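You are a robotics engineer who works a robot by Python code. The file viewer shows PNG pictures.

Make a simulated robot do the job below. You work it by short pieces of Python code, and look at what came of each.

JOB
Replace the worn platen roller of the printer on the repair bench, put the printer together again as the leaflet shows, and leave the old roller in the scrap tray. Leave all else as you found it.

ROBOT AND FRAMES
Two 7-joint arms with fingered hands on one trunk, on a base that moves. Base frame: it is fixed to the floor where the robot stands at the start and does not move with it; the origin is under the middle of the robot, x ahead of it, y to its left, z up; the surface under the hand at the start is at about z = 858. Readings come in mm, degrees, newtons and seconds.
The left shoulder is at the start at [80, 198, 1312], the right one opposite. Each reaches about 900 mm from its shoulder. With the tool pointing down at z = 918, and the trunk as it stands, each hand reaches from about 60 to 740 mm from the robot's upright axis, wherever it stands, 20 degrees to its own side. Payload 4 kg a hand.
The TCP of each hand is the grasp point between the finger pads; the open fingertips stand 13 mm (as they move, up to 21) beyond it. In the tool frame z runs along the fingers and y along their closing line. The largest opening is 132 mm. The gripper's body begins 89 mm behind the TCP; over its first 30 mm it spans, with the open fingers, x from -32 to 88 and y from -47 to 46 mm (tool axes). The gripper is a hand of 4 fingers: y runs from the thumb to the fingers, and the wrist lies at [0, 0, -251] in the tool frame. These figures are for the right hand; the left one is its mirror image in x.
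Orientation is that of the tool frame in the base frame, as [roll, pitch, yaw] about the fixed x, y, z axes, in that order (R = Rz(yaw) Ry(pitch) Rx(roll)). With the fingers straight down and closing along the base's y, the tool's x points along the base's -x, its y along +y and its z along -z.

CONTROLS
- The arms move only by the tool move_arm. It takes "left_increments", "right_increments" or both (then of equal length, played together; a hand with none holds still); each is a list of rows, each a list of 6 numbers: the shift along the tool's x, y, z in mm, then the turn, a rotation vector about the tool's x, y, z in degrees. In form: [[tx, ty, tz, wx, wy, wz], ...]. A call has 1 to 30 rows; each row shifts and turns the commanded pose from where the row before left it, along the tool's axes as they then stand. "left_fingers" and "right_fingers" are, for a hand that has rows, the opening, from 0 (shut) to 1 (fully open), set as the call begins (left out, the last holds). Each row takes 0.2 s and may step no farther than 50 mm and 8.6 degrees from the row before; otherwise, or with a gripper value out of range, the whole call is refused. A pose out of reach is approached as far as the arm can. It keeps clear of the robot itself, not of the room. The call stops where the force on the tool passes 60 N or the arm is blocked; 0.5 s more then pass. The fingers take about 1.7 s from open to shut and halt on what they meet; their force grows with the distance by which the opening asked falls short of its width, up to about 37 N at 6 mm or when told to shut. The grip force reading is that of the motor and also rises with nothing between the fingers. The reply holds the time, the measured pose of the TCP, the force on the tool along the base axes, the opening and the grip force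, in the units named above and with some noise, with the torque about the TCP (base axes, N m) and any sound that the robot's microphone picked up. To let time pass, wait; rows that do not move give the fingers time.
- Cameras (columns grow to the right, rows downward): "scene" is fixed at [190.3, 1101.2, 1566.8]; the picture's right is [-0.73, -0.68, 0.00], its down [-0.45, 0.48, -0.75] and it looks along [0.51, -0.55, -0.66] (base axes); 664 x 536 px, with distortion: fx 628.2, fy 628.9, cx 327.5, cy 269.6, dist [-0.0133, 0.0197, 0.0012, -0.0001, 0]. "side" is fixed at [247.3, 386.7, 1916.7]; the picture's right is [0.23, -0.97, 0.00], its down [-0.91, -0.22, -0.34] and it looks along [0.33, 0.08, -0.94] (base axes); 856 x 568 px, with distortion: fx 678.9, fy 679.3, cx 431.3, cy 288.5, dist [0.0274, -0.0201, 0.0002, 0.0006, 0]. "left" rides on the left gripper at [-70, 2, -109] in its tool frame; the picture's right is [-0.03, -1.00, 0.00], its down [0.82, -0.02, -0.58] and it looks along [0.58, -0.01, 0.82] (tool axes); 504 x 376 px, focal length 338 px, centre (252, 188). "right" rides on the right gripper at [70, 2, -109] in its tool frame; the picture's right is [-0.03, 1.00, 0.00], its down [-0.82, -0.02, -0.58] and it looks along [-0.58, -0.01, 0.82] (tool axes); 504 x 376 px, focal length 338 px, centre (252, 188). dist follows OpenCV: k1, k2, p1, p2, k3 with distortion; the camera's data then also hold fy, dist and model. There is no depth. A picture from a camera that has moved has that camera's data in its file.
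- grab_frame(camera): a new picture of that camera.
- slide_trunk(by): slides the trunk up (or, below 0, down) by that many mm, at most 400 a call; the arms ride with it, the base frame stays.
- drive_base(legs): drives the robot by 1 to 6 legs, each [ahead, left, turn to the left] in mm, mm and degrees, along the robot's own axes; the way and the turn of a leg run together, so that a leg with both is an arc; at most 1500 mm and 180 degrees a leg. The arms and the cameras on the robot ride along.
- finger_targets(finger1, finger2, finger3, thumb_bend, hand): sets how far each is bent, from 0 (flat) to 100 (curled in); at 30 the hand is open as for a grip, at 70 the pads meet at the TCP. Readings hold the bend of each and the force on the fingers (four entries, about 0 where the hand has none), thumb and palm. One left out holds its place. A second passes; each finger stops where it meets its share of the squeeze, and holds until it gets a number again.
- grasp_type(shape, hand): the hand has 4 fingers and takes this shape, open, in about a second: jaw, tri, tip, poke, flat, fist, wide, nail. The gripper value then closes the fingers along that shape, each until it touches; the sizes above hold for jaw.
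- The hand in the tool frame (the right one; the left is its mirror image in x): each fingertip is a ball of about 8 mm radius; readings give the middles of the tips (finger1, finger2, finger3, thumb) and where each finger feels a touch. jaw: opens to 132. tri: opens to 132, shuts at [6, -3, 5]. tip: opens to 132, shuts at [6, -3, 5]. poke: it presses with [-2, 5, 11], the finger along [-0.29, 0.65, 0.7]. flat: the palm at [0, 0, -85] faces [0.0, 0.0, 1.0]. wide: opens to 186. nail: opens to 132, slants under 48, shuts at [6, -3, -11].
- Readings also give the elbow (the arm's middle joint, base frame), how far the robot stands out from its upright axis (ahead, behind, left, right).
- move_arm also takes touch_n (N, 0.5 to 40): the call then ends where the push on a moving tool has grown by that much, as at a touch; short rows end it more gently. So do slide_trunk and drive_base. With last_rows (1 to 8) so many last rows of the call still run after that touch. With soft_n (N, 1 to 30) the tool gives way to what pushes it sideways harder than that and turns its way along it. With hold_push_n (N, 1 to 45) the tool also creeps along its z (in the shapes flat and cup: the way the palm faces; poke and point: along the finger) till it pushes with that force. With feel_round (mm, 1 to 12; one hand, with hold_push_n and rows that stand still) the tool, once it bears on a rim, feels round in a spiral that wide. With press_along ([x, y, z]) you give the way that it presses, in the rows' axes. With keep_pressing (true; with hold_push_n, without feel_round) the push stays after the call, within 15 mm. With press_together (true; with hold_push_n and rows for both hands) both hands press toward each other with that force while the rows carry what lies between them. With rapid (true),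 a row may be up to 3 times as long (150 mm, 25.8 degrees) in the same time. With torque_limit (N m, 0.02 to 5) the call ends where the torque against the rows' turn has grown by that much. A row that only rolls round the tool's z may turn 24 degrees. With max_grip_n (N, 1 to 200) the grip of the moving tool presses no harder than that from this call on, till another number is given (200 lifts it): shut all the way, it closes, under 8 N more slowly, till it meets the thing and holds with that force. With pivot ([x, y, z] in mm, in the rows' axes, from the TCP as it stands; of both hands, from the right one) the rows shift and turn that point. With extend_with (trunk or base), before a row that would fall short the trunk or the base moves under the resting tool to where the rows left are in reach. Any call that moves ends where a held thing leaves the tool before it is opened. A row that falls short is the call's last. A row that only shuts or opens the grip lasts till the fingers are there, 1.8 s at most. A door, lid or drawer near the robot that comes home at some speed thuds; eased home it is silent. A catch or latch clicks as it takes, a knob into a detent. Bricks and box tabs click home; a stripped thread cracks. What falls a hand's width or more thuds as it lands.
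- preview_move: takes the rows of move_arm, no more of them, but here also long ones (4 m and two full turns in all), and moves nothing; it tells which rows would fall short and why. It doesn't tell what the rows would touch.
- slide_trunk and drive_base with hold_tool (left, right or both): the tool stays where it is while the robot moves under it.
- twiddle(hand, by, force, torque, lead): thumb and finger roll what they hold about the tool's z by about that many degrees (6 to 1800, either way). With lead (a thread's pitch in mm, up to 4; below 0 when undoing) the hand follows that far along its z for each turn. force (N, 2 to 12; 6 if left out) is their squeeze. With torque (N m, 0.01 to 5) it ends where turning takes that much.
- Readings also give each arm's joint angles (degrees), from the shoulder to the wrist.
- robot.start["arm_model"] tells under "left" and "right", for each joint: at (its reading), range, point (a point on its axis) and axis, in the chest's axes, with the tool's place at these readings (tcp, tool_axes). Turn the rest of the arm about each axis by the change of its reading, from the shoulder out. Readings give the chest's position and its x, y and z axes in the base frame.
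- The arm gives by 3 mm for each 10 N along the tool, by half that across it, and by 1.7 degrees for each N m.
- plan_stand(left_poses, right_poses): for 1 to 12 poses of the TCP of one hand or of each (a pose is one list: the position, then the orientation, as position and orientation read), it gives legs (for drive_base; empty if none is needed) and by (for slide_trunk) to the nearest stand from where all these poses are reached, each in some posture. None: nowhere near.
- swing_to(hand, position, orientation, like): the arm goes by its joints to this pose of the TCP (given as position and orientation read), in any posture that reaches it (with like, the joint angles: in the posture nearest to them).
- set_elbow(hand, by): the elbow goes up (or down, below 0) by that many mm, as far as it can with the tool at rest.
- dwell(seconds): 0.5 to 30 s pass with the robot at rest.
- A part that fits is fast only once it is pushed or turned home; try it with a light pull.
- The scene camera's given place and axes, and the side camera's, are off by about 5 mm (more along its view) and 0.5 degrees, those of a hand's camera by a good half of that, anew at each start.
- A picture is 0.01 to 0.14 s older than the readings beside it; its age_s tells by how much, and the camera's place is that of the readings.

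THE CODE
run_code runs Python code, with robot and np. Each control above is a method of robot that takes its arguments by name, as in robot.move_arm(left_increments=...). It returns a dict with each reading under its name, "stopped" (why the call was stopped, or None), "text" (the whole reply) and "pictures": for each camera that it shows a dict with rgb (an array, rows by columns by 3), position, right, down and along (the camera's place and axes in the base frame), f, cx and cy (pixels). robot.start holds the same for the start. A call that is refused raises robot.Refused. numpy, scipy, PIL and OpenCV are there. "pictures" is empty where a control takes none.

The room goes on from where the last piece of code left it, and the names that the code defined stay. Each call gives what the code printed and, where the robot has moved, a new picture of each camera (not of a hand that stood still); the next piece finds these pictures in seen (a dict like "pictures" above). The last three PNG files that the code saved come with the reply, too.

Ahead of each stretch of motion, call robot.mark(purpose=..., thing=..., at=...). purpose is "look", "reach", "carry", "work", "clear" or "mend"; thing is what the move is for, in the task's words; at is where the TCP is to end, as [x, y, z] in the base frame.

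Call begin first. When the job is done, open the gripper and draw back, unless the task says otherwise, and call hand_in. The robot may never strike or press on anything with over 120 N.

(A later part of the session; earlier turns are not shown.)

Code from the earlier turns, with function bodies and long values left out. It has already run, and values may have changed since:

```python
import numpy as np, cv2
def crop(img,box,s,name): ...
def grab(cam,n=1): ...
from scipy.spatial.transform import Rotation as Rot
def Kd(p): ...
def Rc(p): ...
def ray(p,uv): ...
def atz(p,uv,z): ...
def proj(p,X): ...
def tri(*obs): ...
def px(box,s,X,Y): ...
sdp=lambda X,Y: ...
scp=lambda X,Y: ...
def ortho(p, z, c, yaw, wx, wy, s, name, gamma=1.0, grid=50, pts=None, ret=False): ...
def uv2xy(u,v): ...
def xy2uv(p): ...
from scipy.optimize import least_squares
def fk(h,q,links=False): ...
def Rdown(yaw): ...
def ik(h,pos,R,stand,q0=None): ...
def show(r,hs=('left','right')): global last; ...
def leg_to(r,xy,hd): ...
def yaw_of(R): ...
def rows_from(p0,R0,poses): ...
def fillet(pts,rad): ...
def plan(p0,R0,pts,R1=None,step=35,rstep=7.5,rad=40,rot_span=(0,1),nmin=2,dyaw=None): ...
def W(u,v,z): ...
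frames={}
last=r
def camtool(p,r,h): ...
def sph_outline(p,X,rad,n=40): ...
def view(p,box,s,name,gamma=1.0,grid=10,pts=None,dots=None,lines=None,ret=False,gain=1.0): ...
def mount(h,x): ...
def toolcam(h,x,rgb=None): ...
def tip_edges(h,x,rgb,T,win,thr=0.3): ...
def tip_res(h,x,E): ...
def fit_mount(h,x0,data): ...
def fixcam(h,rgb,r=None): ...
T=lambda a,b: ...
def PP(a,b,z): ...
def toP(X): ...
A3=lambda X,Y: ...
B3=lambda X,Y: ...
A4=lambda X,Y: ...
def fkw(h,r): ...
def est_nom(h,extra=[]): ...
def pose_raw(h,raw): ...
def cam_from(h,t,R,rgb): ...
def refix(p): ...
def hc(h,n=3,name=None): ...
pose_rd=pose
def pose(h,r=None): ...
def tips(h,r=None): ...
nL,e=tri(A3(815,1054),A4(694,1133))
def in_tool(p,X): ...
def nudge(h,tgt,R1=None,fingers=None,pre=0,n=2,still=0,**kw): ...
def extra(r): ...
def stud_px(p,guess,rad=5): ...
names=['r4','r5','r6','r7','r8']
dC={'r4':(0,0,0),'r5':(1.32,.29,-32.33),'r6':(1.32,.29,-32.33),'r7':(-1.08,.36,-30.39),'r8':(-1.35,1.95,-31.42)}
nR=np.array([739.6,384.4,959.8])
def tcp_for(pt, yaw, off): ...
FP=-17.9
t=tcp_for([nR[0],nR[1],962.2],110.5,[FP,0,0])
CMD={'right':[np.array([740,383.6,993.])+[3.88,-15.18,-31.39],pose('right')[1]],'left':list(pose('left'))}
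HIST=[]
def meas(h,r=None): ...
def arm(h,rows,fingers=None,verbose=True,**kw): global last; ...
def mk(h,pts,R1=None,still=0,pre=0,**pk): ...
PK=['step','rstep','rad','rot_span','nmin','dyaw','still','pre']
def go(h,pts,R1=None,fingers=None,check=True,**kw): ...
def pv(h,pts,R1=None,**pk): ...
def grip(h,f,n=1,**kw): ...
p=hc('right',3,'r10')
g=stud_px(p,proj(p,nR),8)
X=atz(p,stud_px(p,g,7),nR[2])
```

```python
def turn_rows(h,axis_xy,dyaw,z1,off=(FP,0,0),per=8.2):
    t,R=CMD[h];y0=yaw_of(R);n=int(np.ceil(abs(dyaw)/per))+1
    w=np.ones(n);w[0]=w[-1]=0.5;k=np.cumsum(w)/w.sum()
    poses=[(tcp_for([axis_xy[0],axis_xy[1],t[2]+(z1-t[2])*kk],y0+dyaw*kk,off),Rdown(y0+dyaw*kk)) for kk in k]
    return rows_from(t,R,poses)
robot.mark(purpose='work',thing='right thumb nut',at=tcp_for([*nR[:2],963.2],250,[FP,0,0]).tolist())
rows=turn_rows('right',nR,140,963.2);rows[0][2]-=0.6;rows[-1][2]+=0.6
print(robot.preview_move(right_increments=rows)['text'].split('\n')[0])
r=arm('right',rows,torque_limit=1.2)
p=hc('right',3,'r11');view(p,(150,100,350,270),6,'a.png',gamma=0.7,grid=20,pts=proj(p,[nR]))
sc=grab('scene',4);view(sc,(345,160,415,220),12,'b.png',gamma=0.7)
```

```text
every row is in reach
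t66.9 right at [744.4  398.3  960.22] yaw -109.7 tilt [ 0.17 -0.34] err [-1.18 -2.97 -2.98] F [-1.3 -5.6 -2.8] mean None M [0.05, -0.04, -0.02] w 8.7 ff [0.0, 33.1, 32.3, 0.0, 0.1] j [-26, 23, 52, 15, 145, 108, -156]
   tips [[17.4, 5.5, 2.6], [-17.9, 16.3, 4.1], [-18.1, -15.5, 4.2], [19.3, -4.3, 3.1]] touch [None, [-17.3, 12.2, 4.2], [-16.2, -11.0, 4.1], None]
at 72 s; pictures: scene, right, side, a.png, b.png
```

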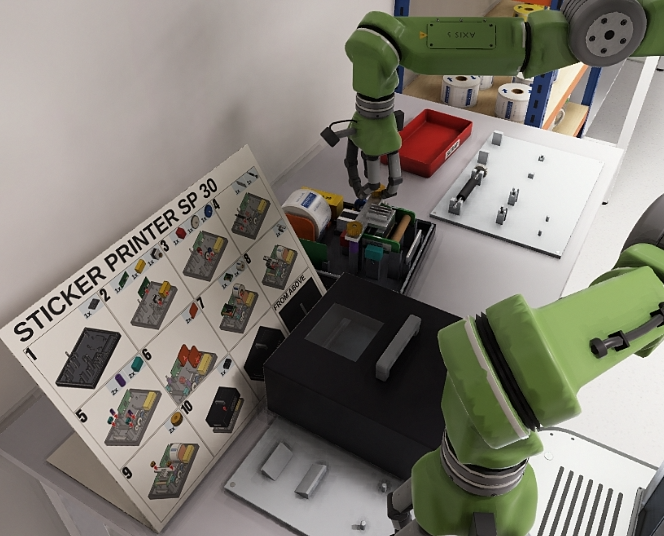

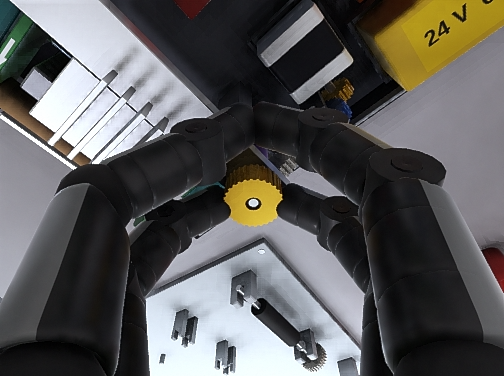

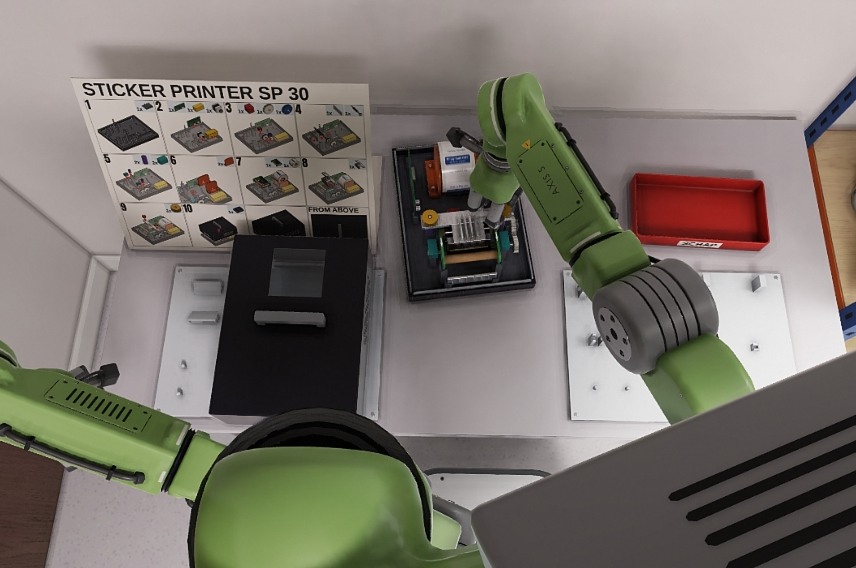

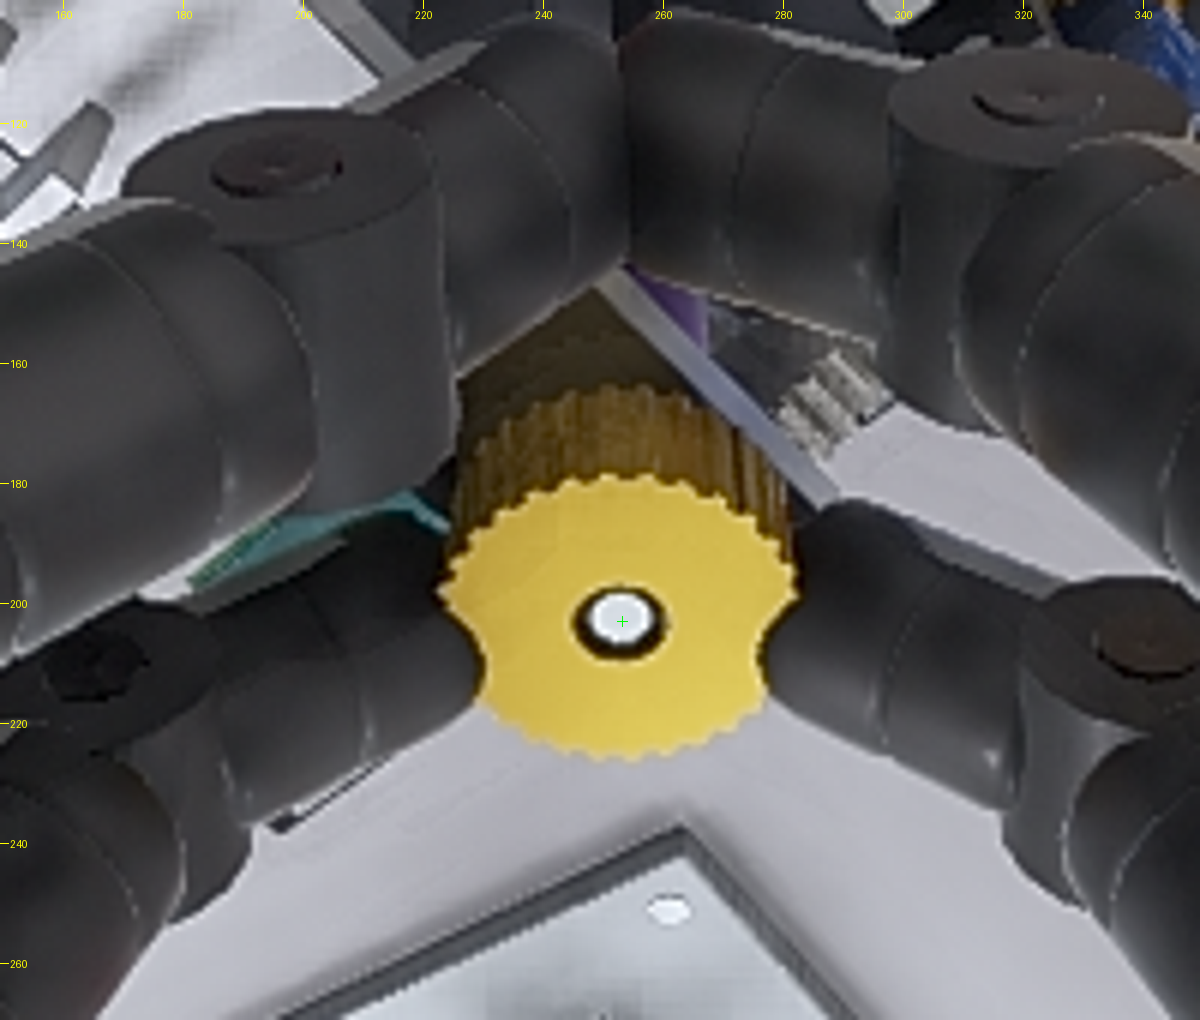

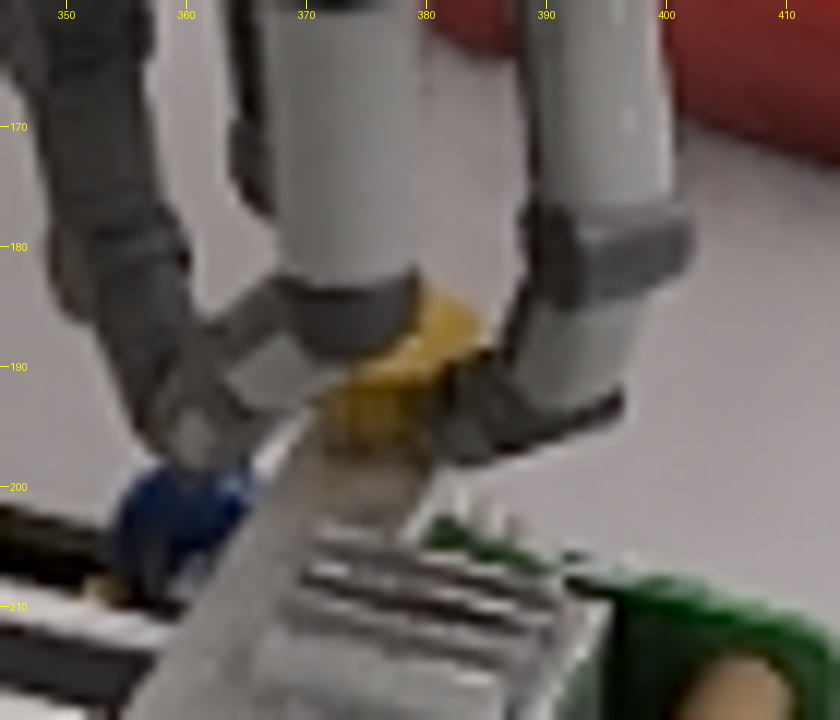

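```python
def set_cmd_keep(h): pass
def arc(h,axis,y0,y1,z1,off=(FP,0,0),per=20.,zmid=0):
    t,R=CMD[h];n=int(np.ceil(abs(y1-y0)/per))+1
    w=np.ones(n);w[0]=w[-1]=0.5;k=np.cumsum(w)/w.sum()
    poses=[(tcp_for([axis[0],axis[1],t[2]+(z1-t[2])*kk+zmid*np.sin(np.pi*kk)],y0+(y1-y0)*kk,off),Rdown(y0+(y1-y0)*kk)) for kk in k]
    return rows_from(t,R,poses)
def nut_in_hand(p,ztop):
    X0=p['t']+p['R']@np.array([-17,0,0]);X0[2]=ztop
    a=np.asarray(p['rgb']).astype(np.float32);g=proj(p,X0);x,y=int(g[0]),int(g[1]);R_=14
    w=a[y-R_:y+R_+1,x-R_:x+R_+1];yel=(w[...,0]-w[...,2])>0.3*np.percentile(w[...,0]-w[...,2],90)
    import scipy.ndimage as ndi
    lab,n=ndi.label(~yel);best=None
    for i in range(1,n+1):
        m=lab==i
        if m[0].any() or m[-1].any() or m[:,0].any() or m[:,-1].any() or m.sum()<40: continue
        yy,xx=np.nonzero(m);best=(x-R_+xx.mean(),y-R_+yy.mean())
    if best is None: return None
    return in_tool(p,atz(p,best,ztop)),np.array(best)
yaw_now=250.5;turned=140
robot.mark(purpose='work',thing='right thumb nut',at=tcp_for([*nR[:2],963],245,[FP,0,0]).tolist())
def undo_stroke(axis,ya,yb,zg,rise,name):
    global yaw_now,turned
    r=arm('right',[[0]*6]*2+arc('right',axis,yaw_now,ya,zg,per=23,zmid=1.0),0.22,rapid=True)
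    r=grip('right',0.0,max_grip_n=20)
    r=arm('right',arc('right',axis,ya,yb,zg+rise,per=16)+[[0]*6]*2,rapid=True,torque_limit=1.0)
    yaw_now=yb;turned+=yb-ya
    p=hc('right',1,name);print('turned',turned);return r,p
r,p=undo_stroke(nR,10,245,962.8,1.5,'n1')
view(p,(190,140,320,250),7,'a.png',gamma=0.7,grid=20,pts=proj(p,[nR]));print(nut_in_hand(p,961))
```

```text
t77.8 right at [721.51 381.57 962.68] yaw 9.8 tilt [ 0.09 -0.21] err [-0.47  0.28 -0.12] F [-1.2  0.7 -0.1] mean None M [-0.04, -0.03, -0.01] w 29.3 ff [0.0, 0.0, 0.1, 0.0, 0.0] j [-26, 19, 31, 54, 133, 130, 72]
t83.0 right at [721.35 381.51 963.08] yaw 10.0 tilt [-0.13 -0.15] err [-0.51  0.15  0.32] F [ 1.4 -0.5 -1.5] mean [0.58, 0.29, -1.39] M [-0.03, 0.05, 0.06] w 7.5 ff [0.0, 17.1, 16.9, 0.0, 0.0] j [-26, 19, 30, 54, 133, 130, 71]
   tips [[17.8, 4.2, 4.1], [-18.1, 17.9, 3.4], [-17.9, -16.7, 4.1], [19.2, -4.1, 3.9]] touch [None, [-18.1, 13.2, 4.6], [-17.7, -12.3, 5.1], None]
t87.7 right at [746.57 400.95 963.14] yaw -115.0 tilt [ 0.22 -0.11] err [-0.6   0.33 -1.16] F [-0.5  2.1 -1.4] mean [0.68, 1.97, -1.85] M [0.04, -0.02, -0.01] w 7.5 ff [0.0, 17.2, 18.2, 0.0, 0.0] j [-26, 23, 46, 20, 145, 109, -152]
   tips [[17.8, 4.2, 4.1], [-17.8, 16.7, 3.6], [-18.1, -16.3, 4.7], [19.2, -4.1, 3.9]] touch [None, [-18.0, 11.9, 3.6], [-17.7, -11.8, 4.5], None]
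turned 375
(array([-18.35,  -0.03,   2.45]), array([253.38, 206.23]))
at 89 s; pictures: scene, right, side, a.png
```

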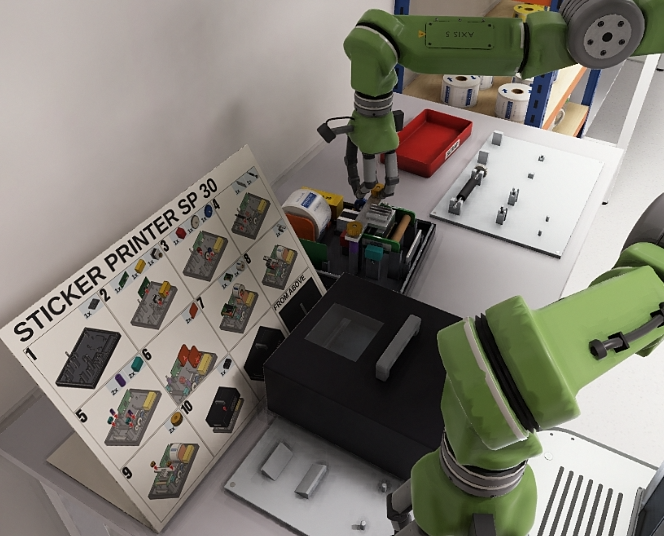

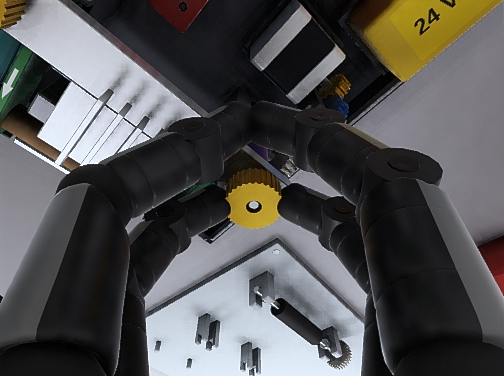

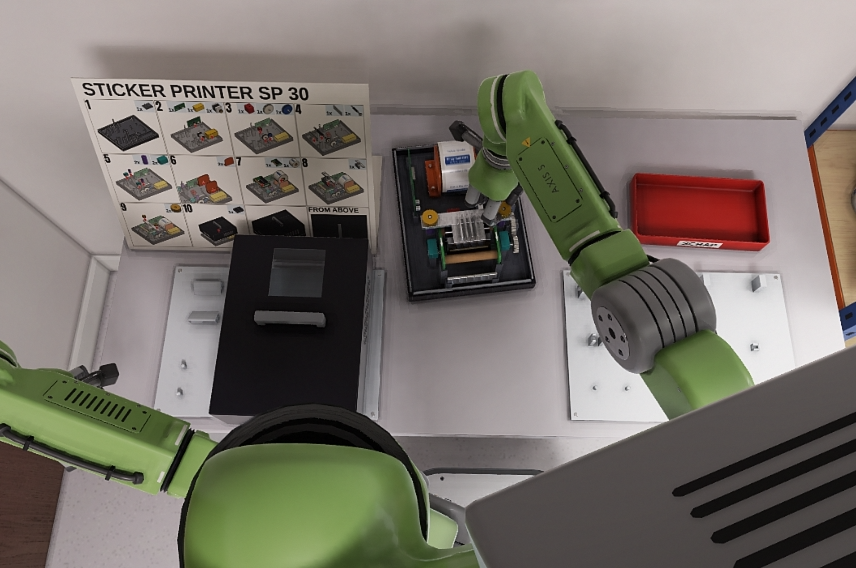

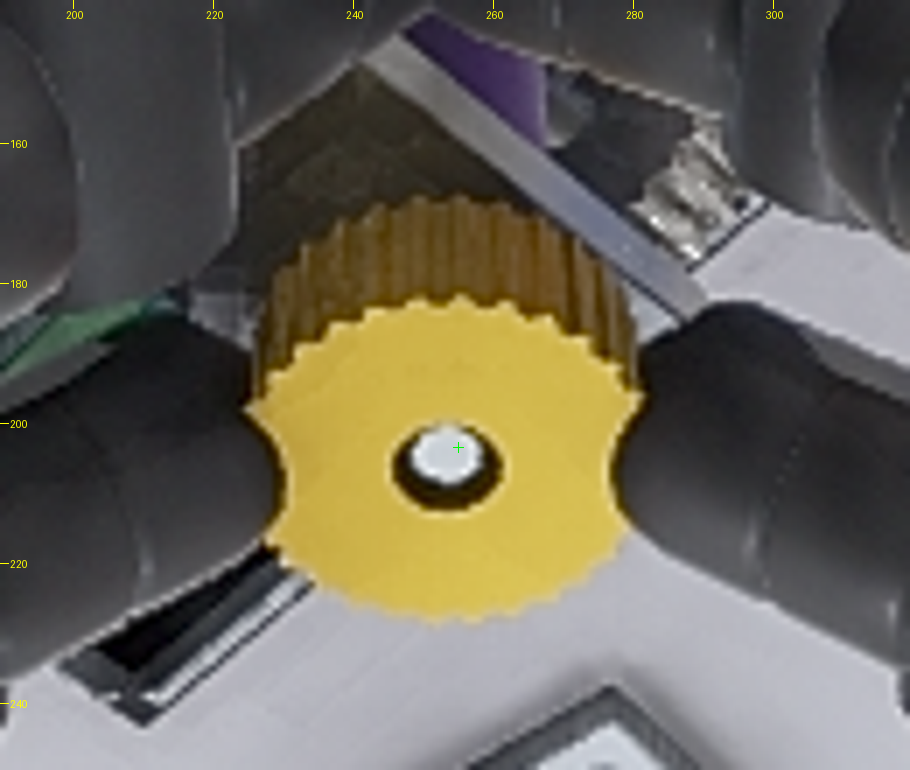

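```python
_arm_meas=meas
FAST=[False]
def meas(h,r=None):
    if FAST[0]: return pose_rd(h,r or last)
    return _arm_meas(h,r)
def undo_loop(axis,ya,yb,z0,nmax,pitch=1.0,off=(FP,0,0)):
    global yaw_now,turned
    FAST[0]=True;free=False
    for i in range(nmax):
        zt=z0+pitch*turned/360;zg=max(z0+2.8,zt+1.0)
        r=arm('right',[[0]*6]*2+arc('right',axis,yaw_now,ya,zg,per=23,zmid=1.0,off=off),0.22,rapid=True,verbose=False);yaw_now=ya
        if r['stopped']: print(r['stopped']);break
        r=grip('right',0.0,max_grip_n=20,verbose=False);z1=r['right_position'][2];ff=r['right_finger forces']
        if min(ff[1:3])<8: print('bad grip',ff);break
        r=arm('right',arc('right',axis,ya,yb,zg+pitch*(yb-ya)/360+2.2,per=16,off=off)+[[0]*6]*3,rapid=True,torque_limit=1.0,verbose=False)
        yaw_now=yb;turned+=yb-ya;Fm=r.get('right_mean force',r['right_wrist_force'])
        print(r['clock'],'turned',turned,'zg',round(zg,1),z1,'->',r['right_position'][2],'cmd',CMD['right'][0][2].round(1),'F',Fm,'M',r['right_moment'],'ff',r['right_finger forces'][:3],r['stopped'],[l for l in r['text'].split('\n') if 'heard' in l or 'reach' in l])
        if r['stopped']: break
        if Fm[2]>-1.3: free=True;break
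    FAST[0]=False;return free
free=undo_loop(nR,10,245,959.8,4);print(free)
p=hc('right',1,'n2');view(p,(190,140,320,250),7,'a.png',gamma=0.7,grid=20,pts=proj(p,[nR]))
sc=grab('scene',2);view(sc,(345,160,415,220),12,'b.png',gamma=0.7)
```

```text
100.9 turned 610 zg 962.6 961.7 -> 963.8 cmd 965.5 F [2.49, 2.03, -5.46] M [0.09, -0.06, -0.03] ff [0.1, 19.1, 17.8] None []
115.1 turned 845 zg 962.6 965.0 -> 965.7 cmd 965.5 F [1.21, 2.16, -3.66] M [0.12, -0.05, -0.02] ff [0.0, 17.2, 17.6] None []
129.9 turned 1080 zg 963.1 963.7 -> 963.4 cmd 966.0 F [-0.81, 0.78, -4.17] M [0.06, -0.04, -0.04] ff [0.1, 16.8, 18.3] None []
144.4 turned 1315 zg 963.8 962.8 -> 963.7 cmd 966.7 F [0.3, 2.15, -6.18] M [0.09, -0.03, -0.02] ff [0.1, 16.5, 17.4] None []
False
at 147 s; pictures: scene, left, side, a.png, b.png
```

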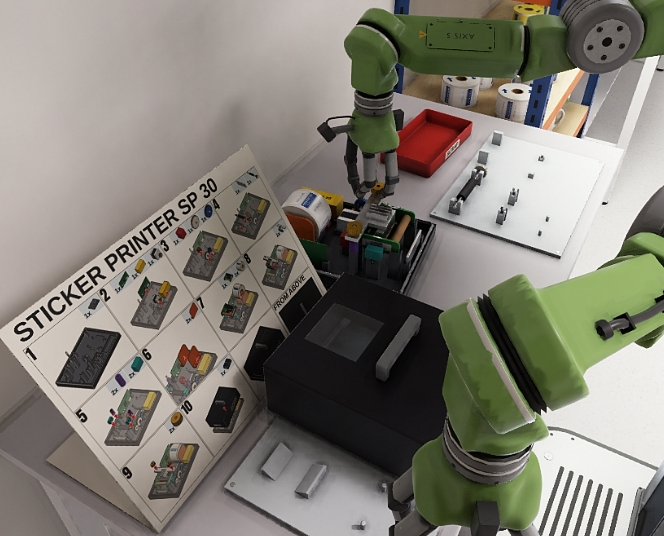

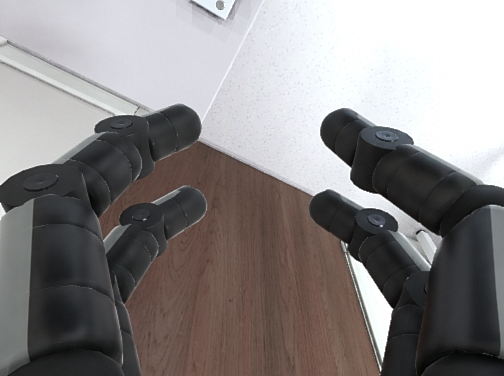

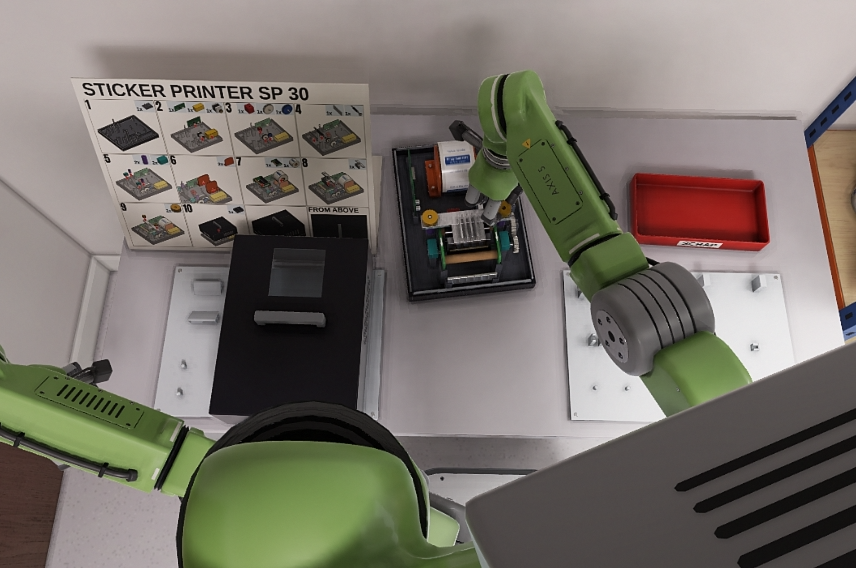

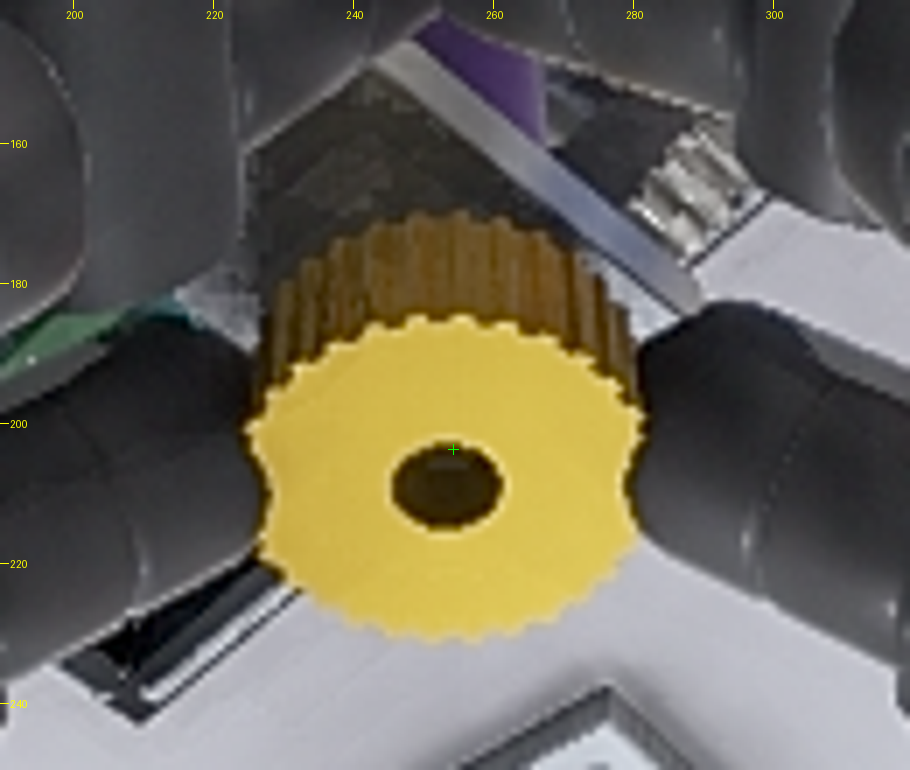

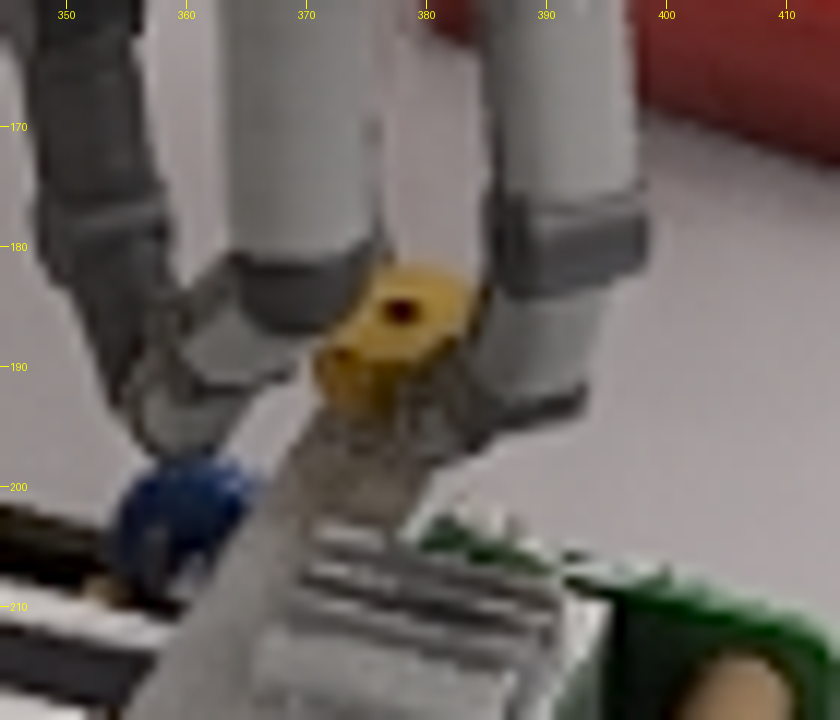

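```python
import time
print(last['left_position'],last['chest position']);t0=time.time()
free=undo_loop(nR,10,245,959.8,5);print(free,time.time()-t0)
p=hc('right',1,'n3');view(p,(190,140,320,250),7,'a.png',gamma=0.7,grid=20,pts=proj(p,[nR]))
sc=grab('scene',2);view(sc,(345,160,415,220),12,'b.png',gamma=0.7)
```

```text
[278.5, 849.3, 1030.8] [200.3, 242.0, 1431.9]
159.3 turned 1550 zg 964.5 962.8 -> 966.8 cmd 967.3 F [-2.59, -1.57, -0.85] M [0.01, 0.02, 0.0] ff [0.0, 18.0, 18.6] None []
True 22.397223949432373
at 159 s; pictures: scene, right, left, side, a.png, b.png
```

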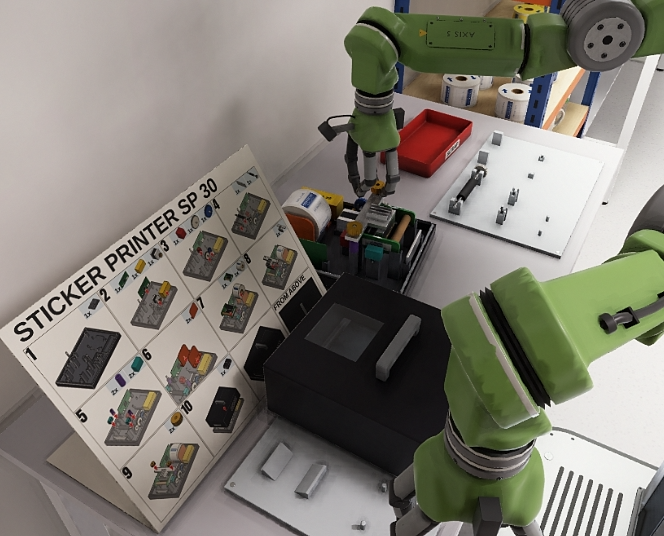

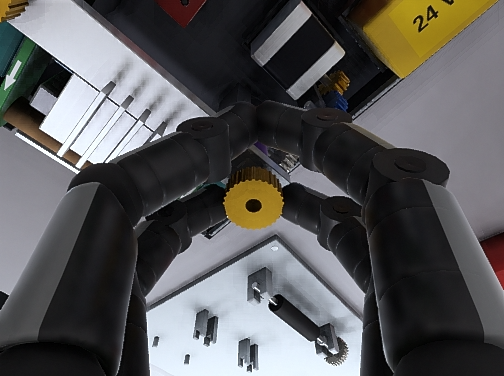

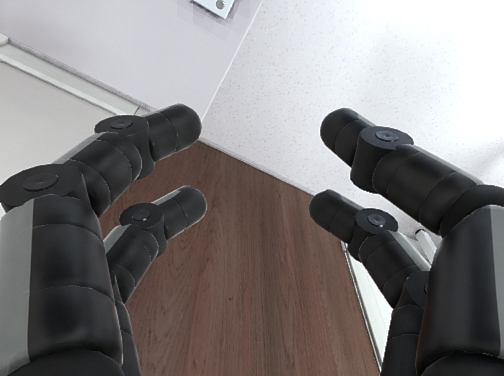

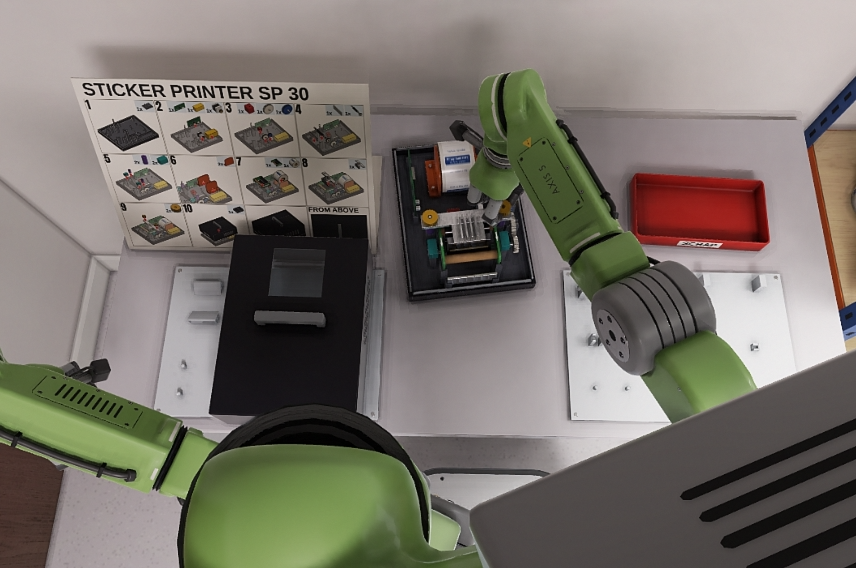

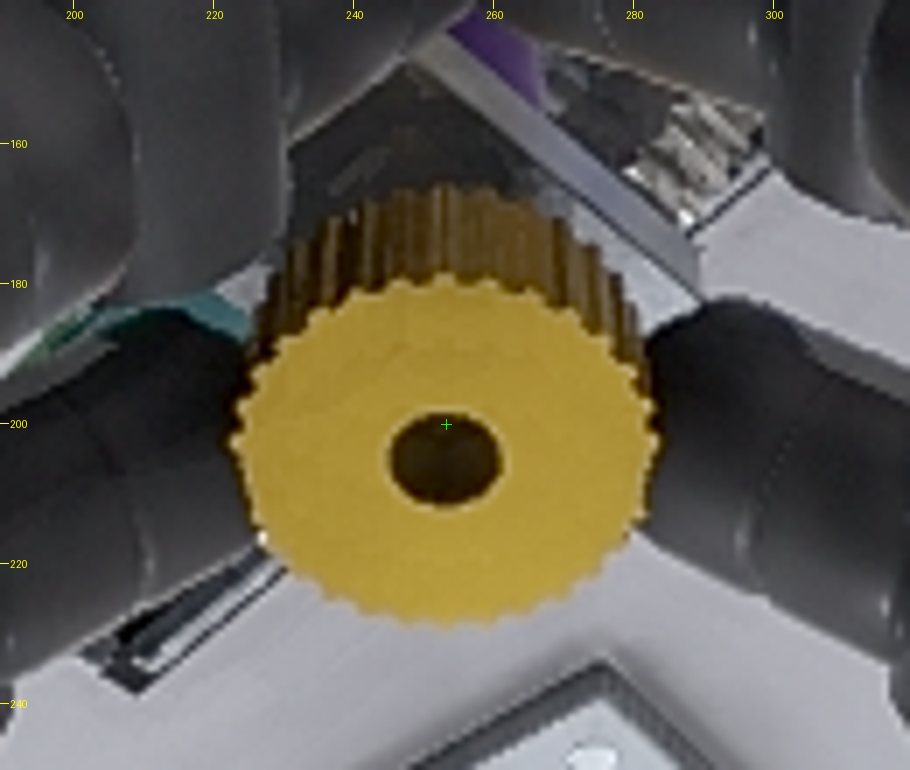

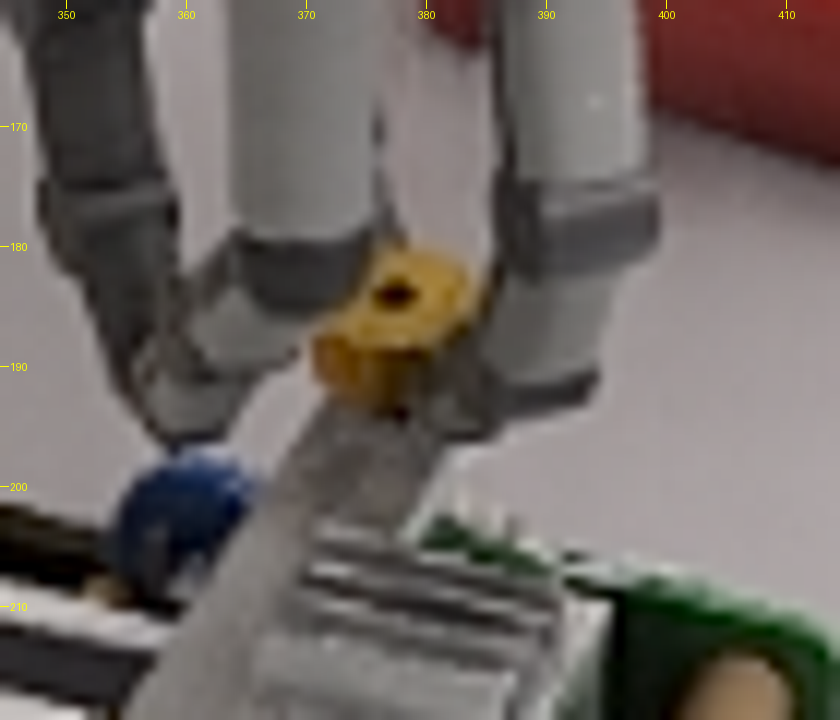

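```python
FAST[0]=False
pk=tcp_for(W(-105,-115,872),130,[FP,0,0])
robot.mark(purpose='carry',thing='right thumb nut',at=pk.tolist())
t=CMD['right'][0]
r=go('right',[t+[0,0,22]],step=5,touch_n=7)
p=hc('right',2,'n4');view(p,(170,110,340,250),6,'a.png',gamma=0.7,grid=20,pts=proj(p,[nR]))
sc=grab('scene',2);view(sc,(345,150,415,220),12,'b.png',gamma=0.7)
```

```text
t160.9 right at [746.58 400.09 988.77] yaw -114.8 tilt [ 0.05 -0.01] err [-0.59 -0.54 -0.53] F [-0.3  0.1  0.2] mean None M [0.01, 0.02, -0.03] w 3.6 ff [0.0, 17.6, 17.2, 0.1, 0.0] j [-26, 23, 47, 24, 142, 115, -155]
   tips [[18.0, 7.4, 3.8], [-17.9, 16.5, 6.1], [-18.0, -17.1, 5.6], [18.0, -2.1, 3.8]] touch [None, [-16.9, 11.8, 4.7], [-17.5, -12.7, 5.1], None]
at 161 s; pictures: scene, right, side, a.png, b.png
```

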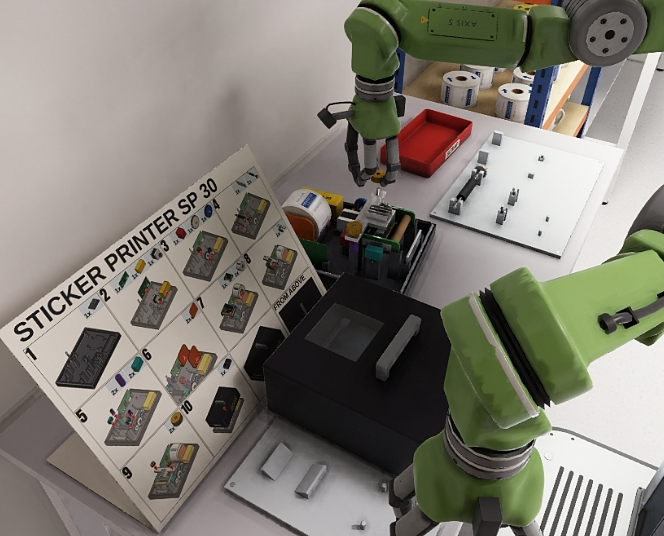

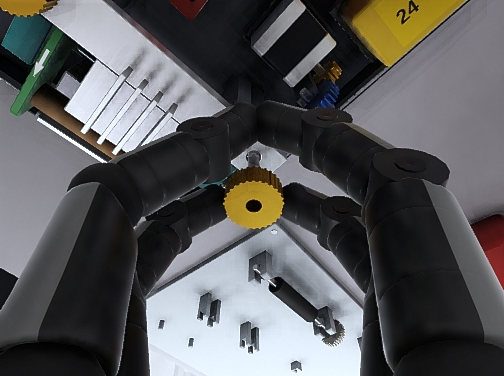

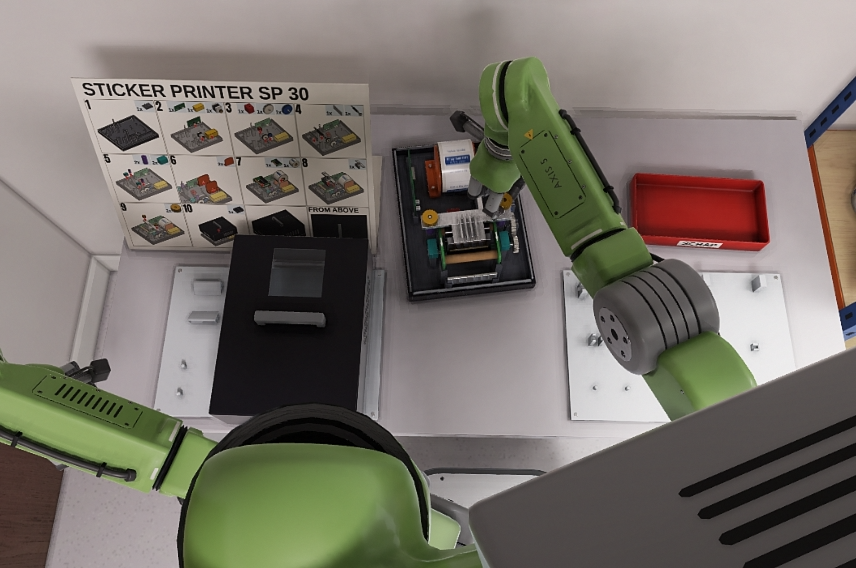

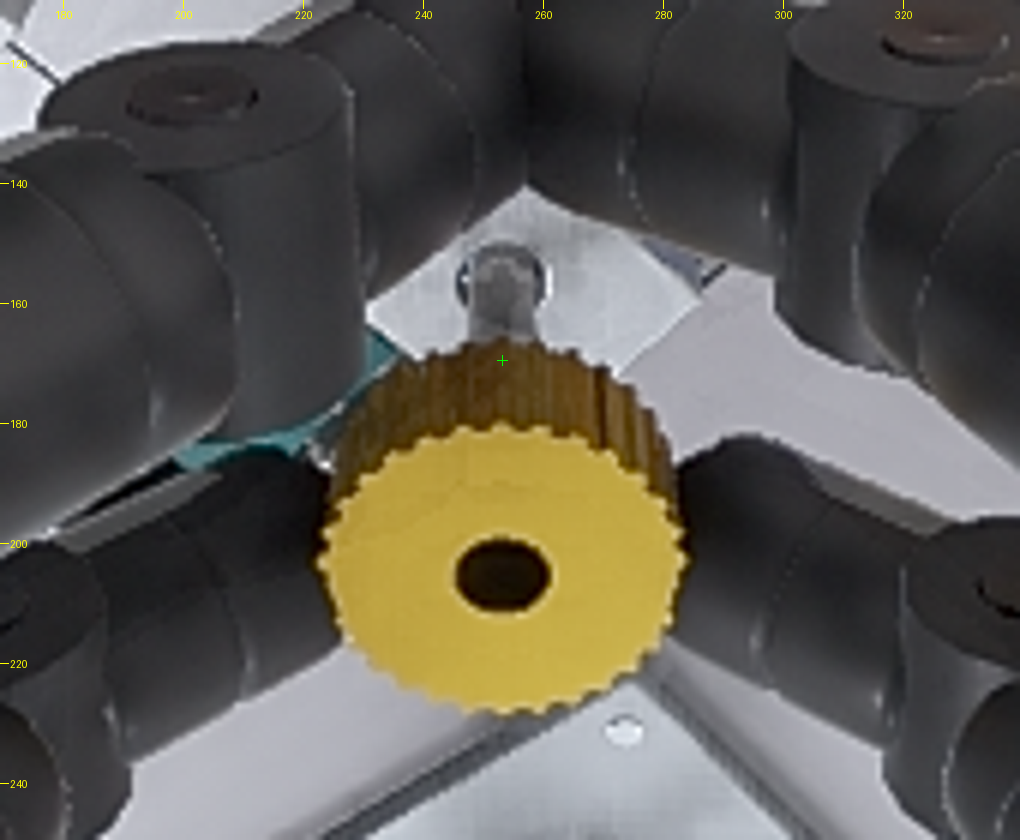

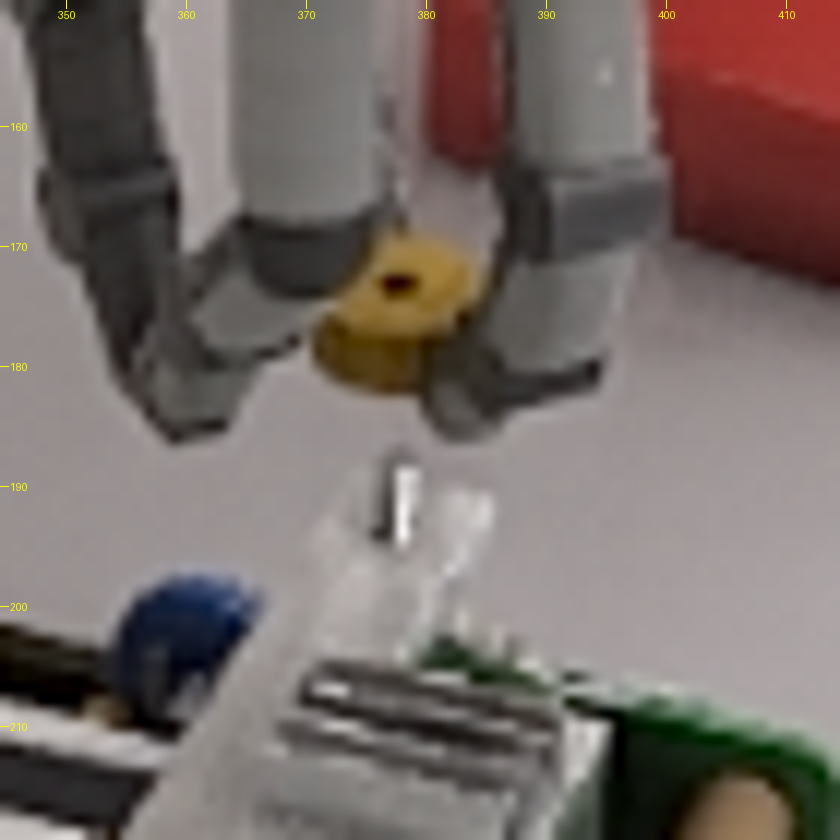

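```python
PARK={'nutR':W(-115,-120,858)}
pk=tcp_for(PARK['nutR'],130,[FP,0,0])
r=go('right',[[*(pk[:2]*0.7+0.3*CMD['right'][0][:2]),985],[*pk[:2],930],[*pk[:2],884]],Rdown(130),dyaw=-115,rad=50,step=30,rstep=8.3,rot_span=(0,0.9))
r=go('right',[[*pk[:2],866]],step=3,touch_n=2.5)
p=hc('right',2,'n5');view(p,(170,110,340,250),6,'a.png',gamma=0.7,grid=20)
```

```text
t165.5 right at [575.35 274.6  884.33] yaw 130.3 tilt [ 0.01 -0.1 ] err [0.14 0.36 0.33] F [ 0.2  0.5 -0.8] mean None M [0.0, 0.01, -0.02] w 3.6 ff [0.1, 17.4, 17.1, 0.1, 0.0] j [-27, -25, 47, 74, 140, 118, -41]
   tips [[18.0, 7.4, 3.8], [-17.9, 16.5, 6.1], [-18.0, -17.1, 5.6], [18.0, -2.1, 3.8]] touch [None, [-17.4, 11.6, 4.3], [-17.7, -11.7, 5.1], None]
t167.6 right at [574.76 275.13 865.11] yaw 130.3 tilt [-0.06 -0.12] err [-0.45  0.89 -0.89] F [-0.4  0.7 -1. ] mean None M [-0.02, -0.01, -0.02] w 3.6 ff [0.0, 17.3, 17.2, 0.0, 0.0] j [-27, -24, 44, 73, 142, 114, -39]
   tips [[18.0, 7.4, 3.8], [-17.9, 16.5, 6.1], [-18.0, -17.1, 5.6], [18.0, -2.1, 3.8]] touch [None, [-16.5, 12.0, 5.9], [-17.1, -11.5, 4.9], None]
at 168 s; pictures: scene, right, side, a.png
```

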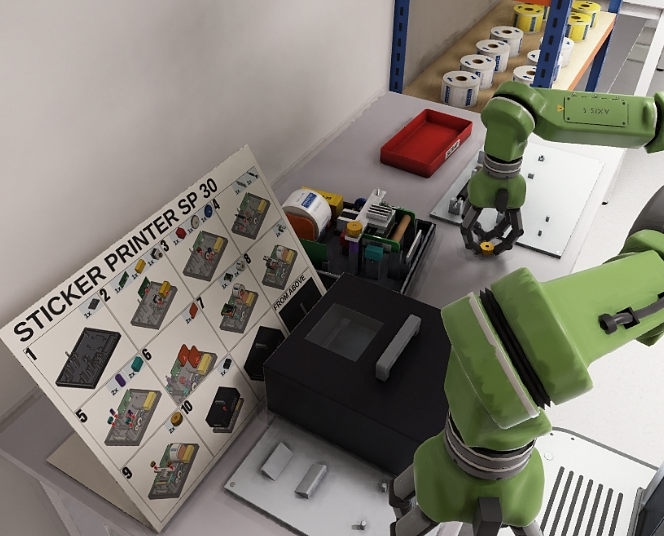

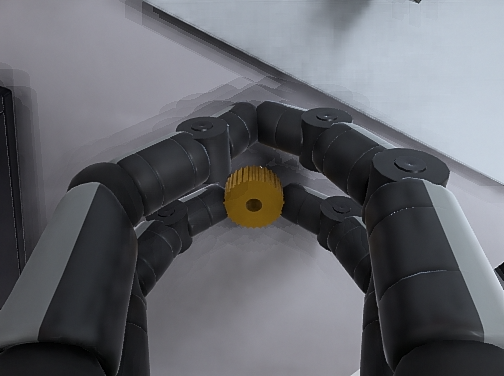

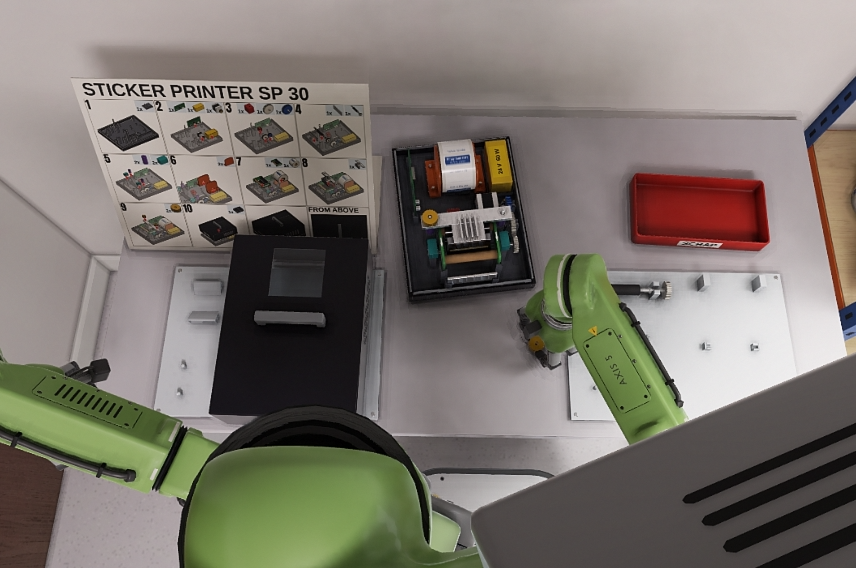

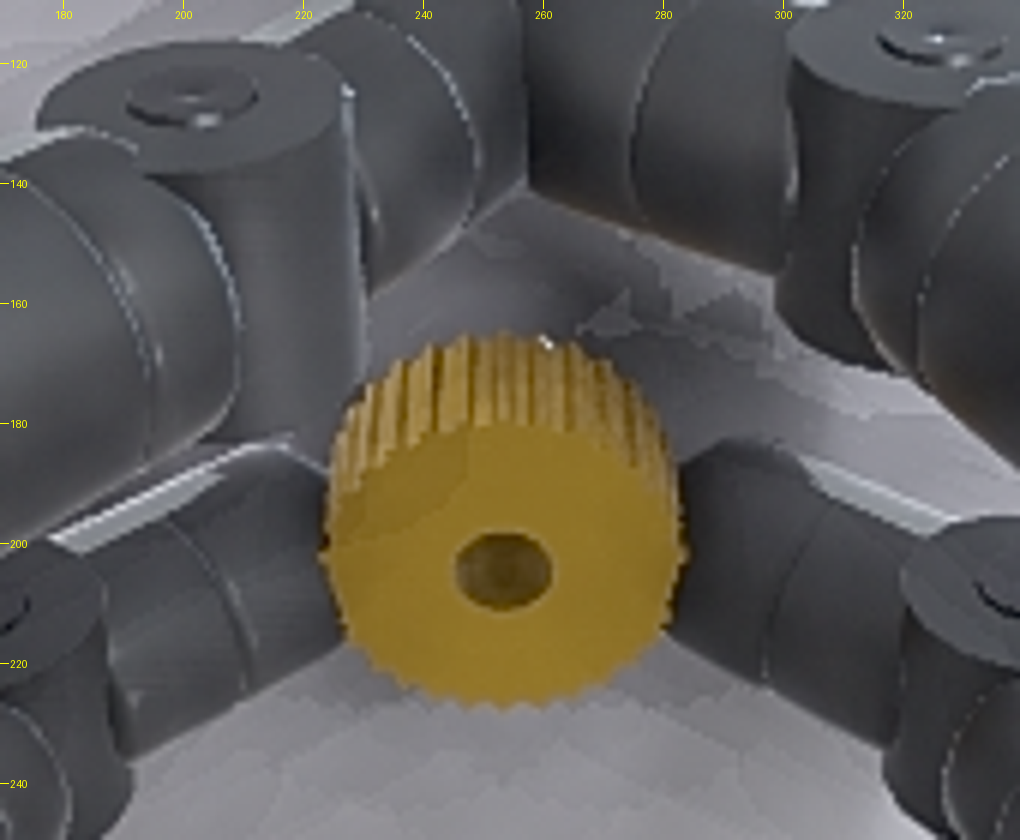

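```python
print('screw',tri((frames['n4'],px((170,110),6,624,731)),(frames['r2'],(384,140.5))) if 'right' in frames['r2'] else '')
r=go('right',[[*pk[:2],857]],step=2,touch_n=2.5)
p=hc('right',2,'n5');view(p,(170,110,340,250),6,'a.png',gamma=0.7,grid=20)
```

```text
screw (array([695.5, 256.2, 857.1]), [2.2, 2.2])
t168.9 right at [574.96 274.95 864.75] yaw 130.3 tilt [-0.09 -0.08] err [-0.24  0.71  7.75] F [-0.7 -0.5  0.1] mean None M [0.0, -0.01, 0.01] w 3.7 ff [0.1, 18.0, 17.6, 0.0, 0.0] j [-27, -24, 44, 73, 142, 114, -39]
   STOP stopped in row 4 (right hand): the force on the tool changed by as much as was asked; the commanded pose now lies on the row's line, as far along as the tool got
   tips [[18.0, 7.4, 3.8], [-17.9, 16.5, 6.1], [-18.0, -17.1, 5.6], [18.0, -2.1, 3.8]] touch [None, [-16.7, 11.9, 4.9], [-16.4, -11.4, 4.5], None]
at 169 s; pictures: scene, side, a.png
```

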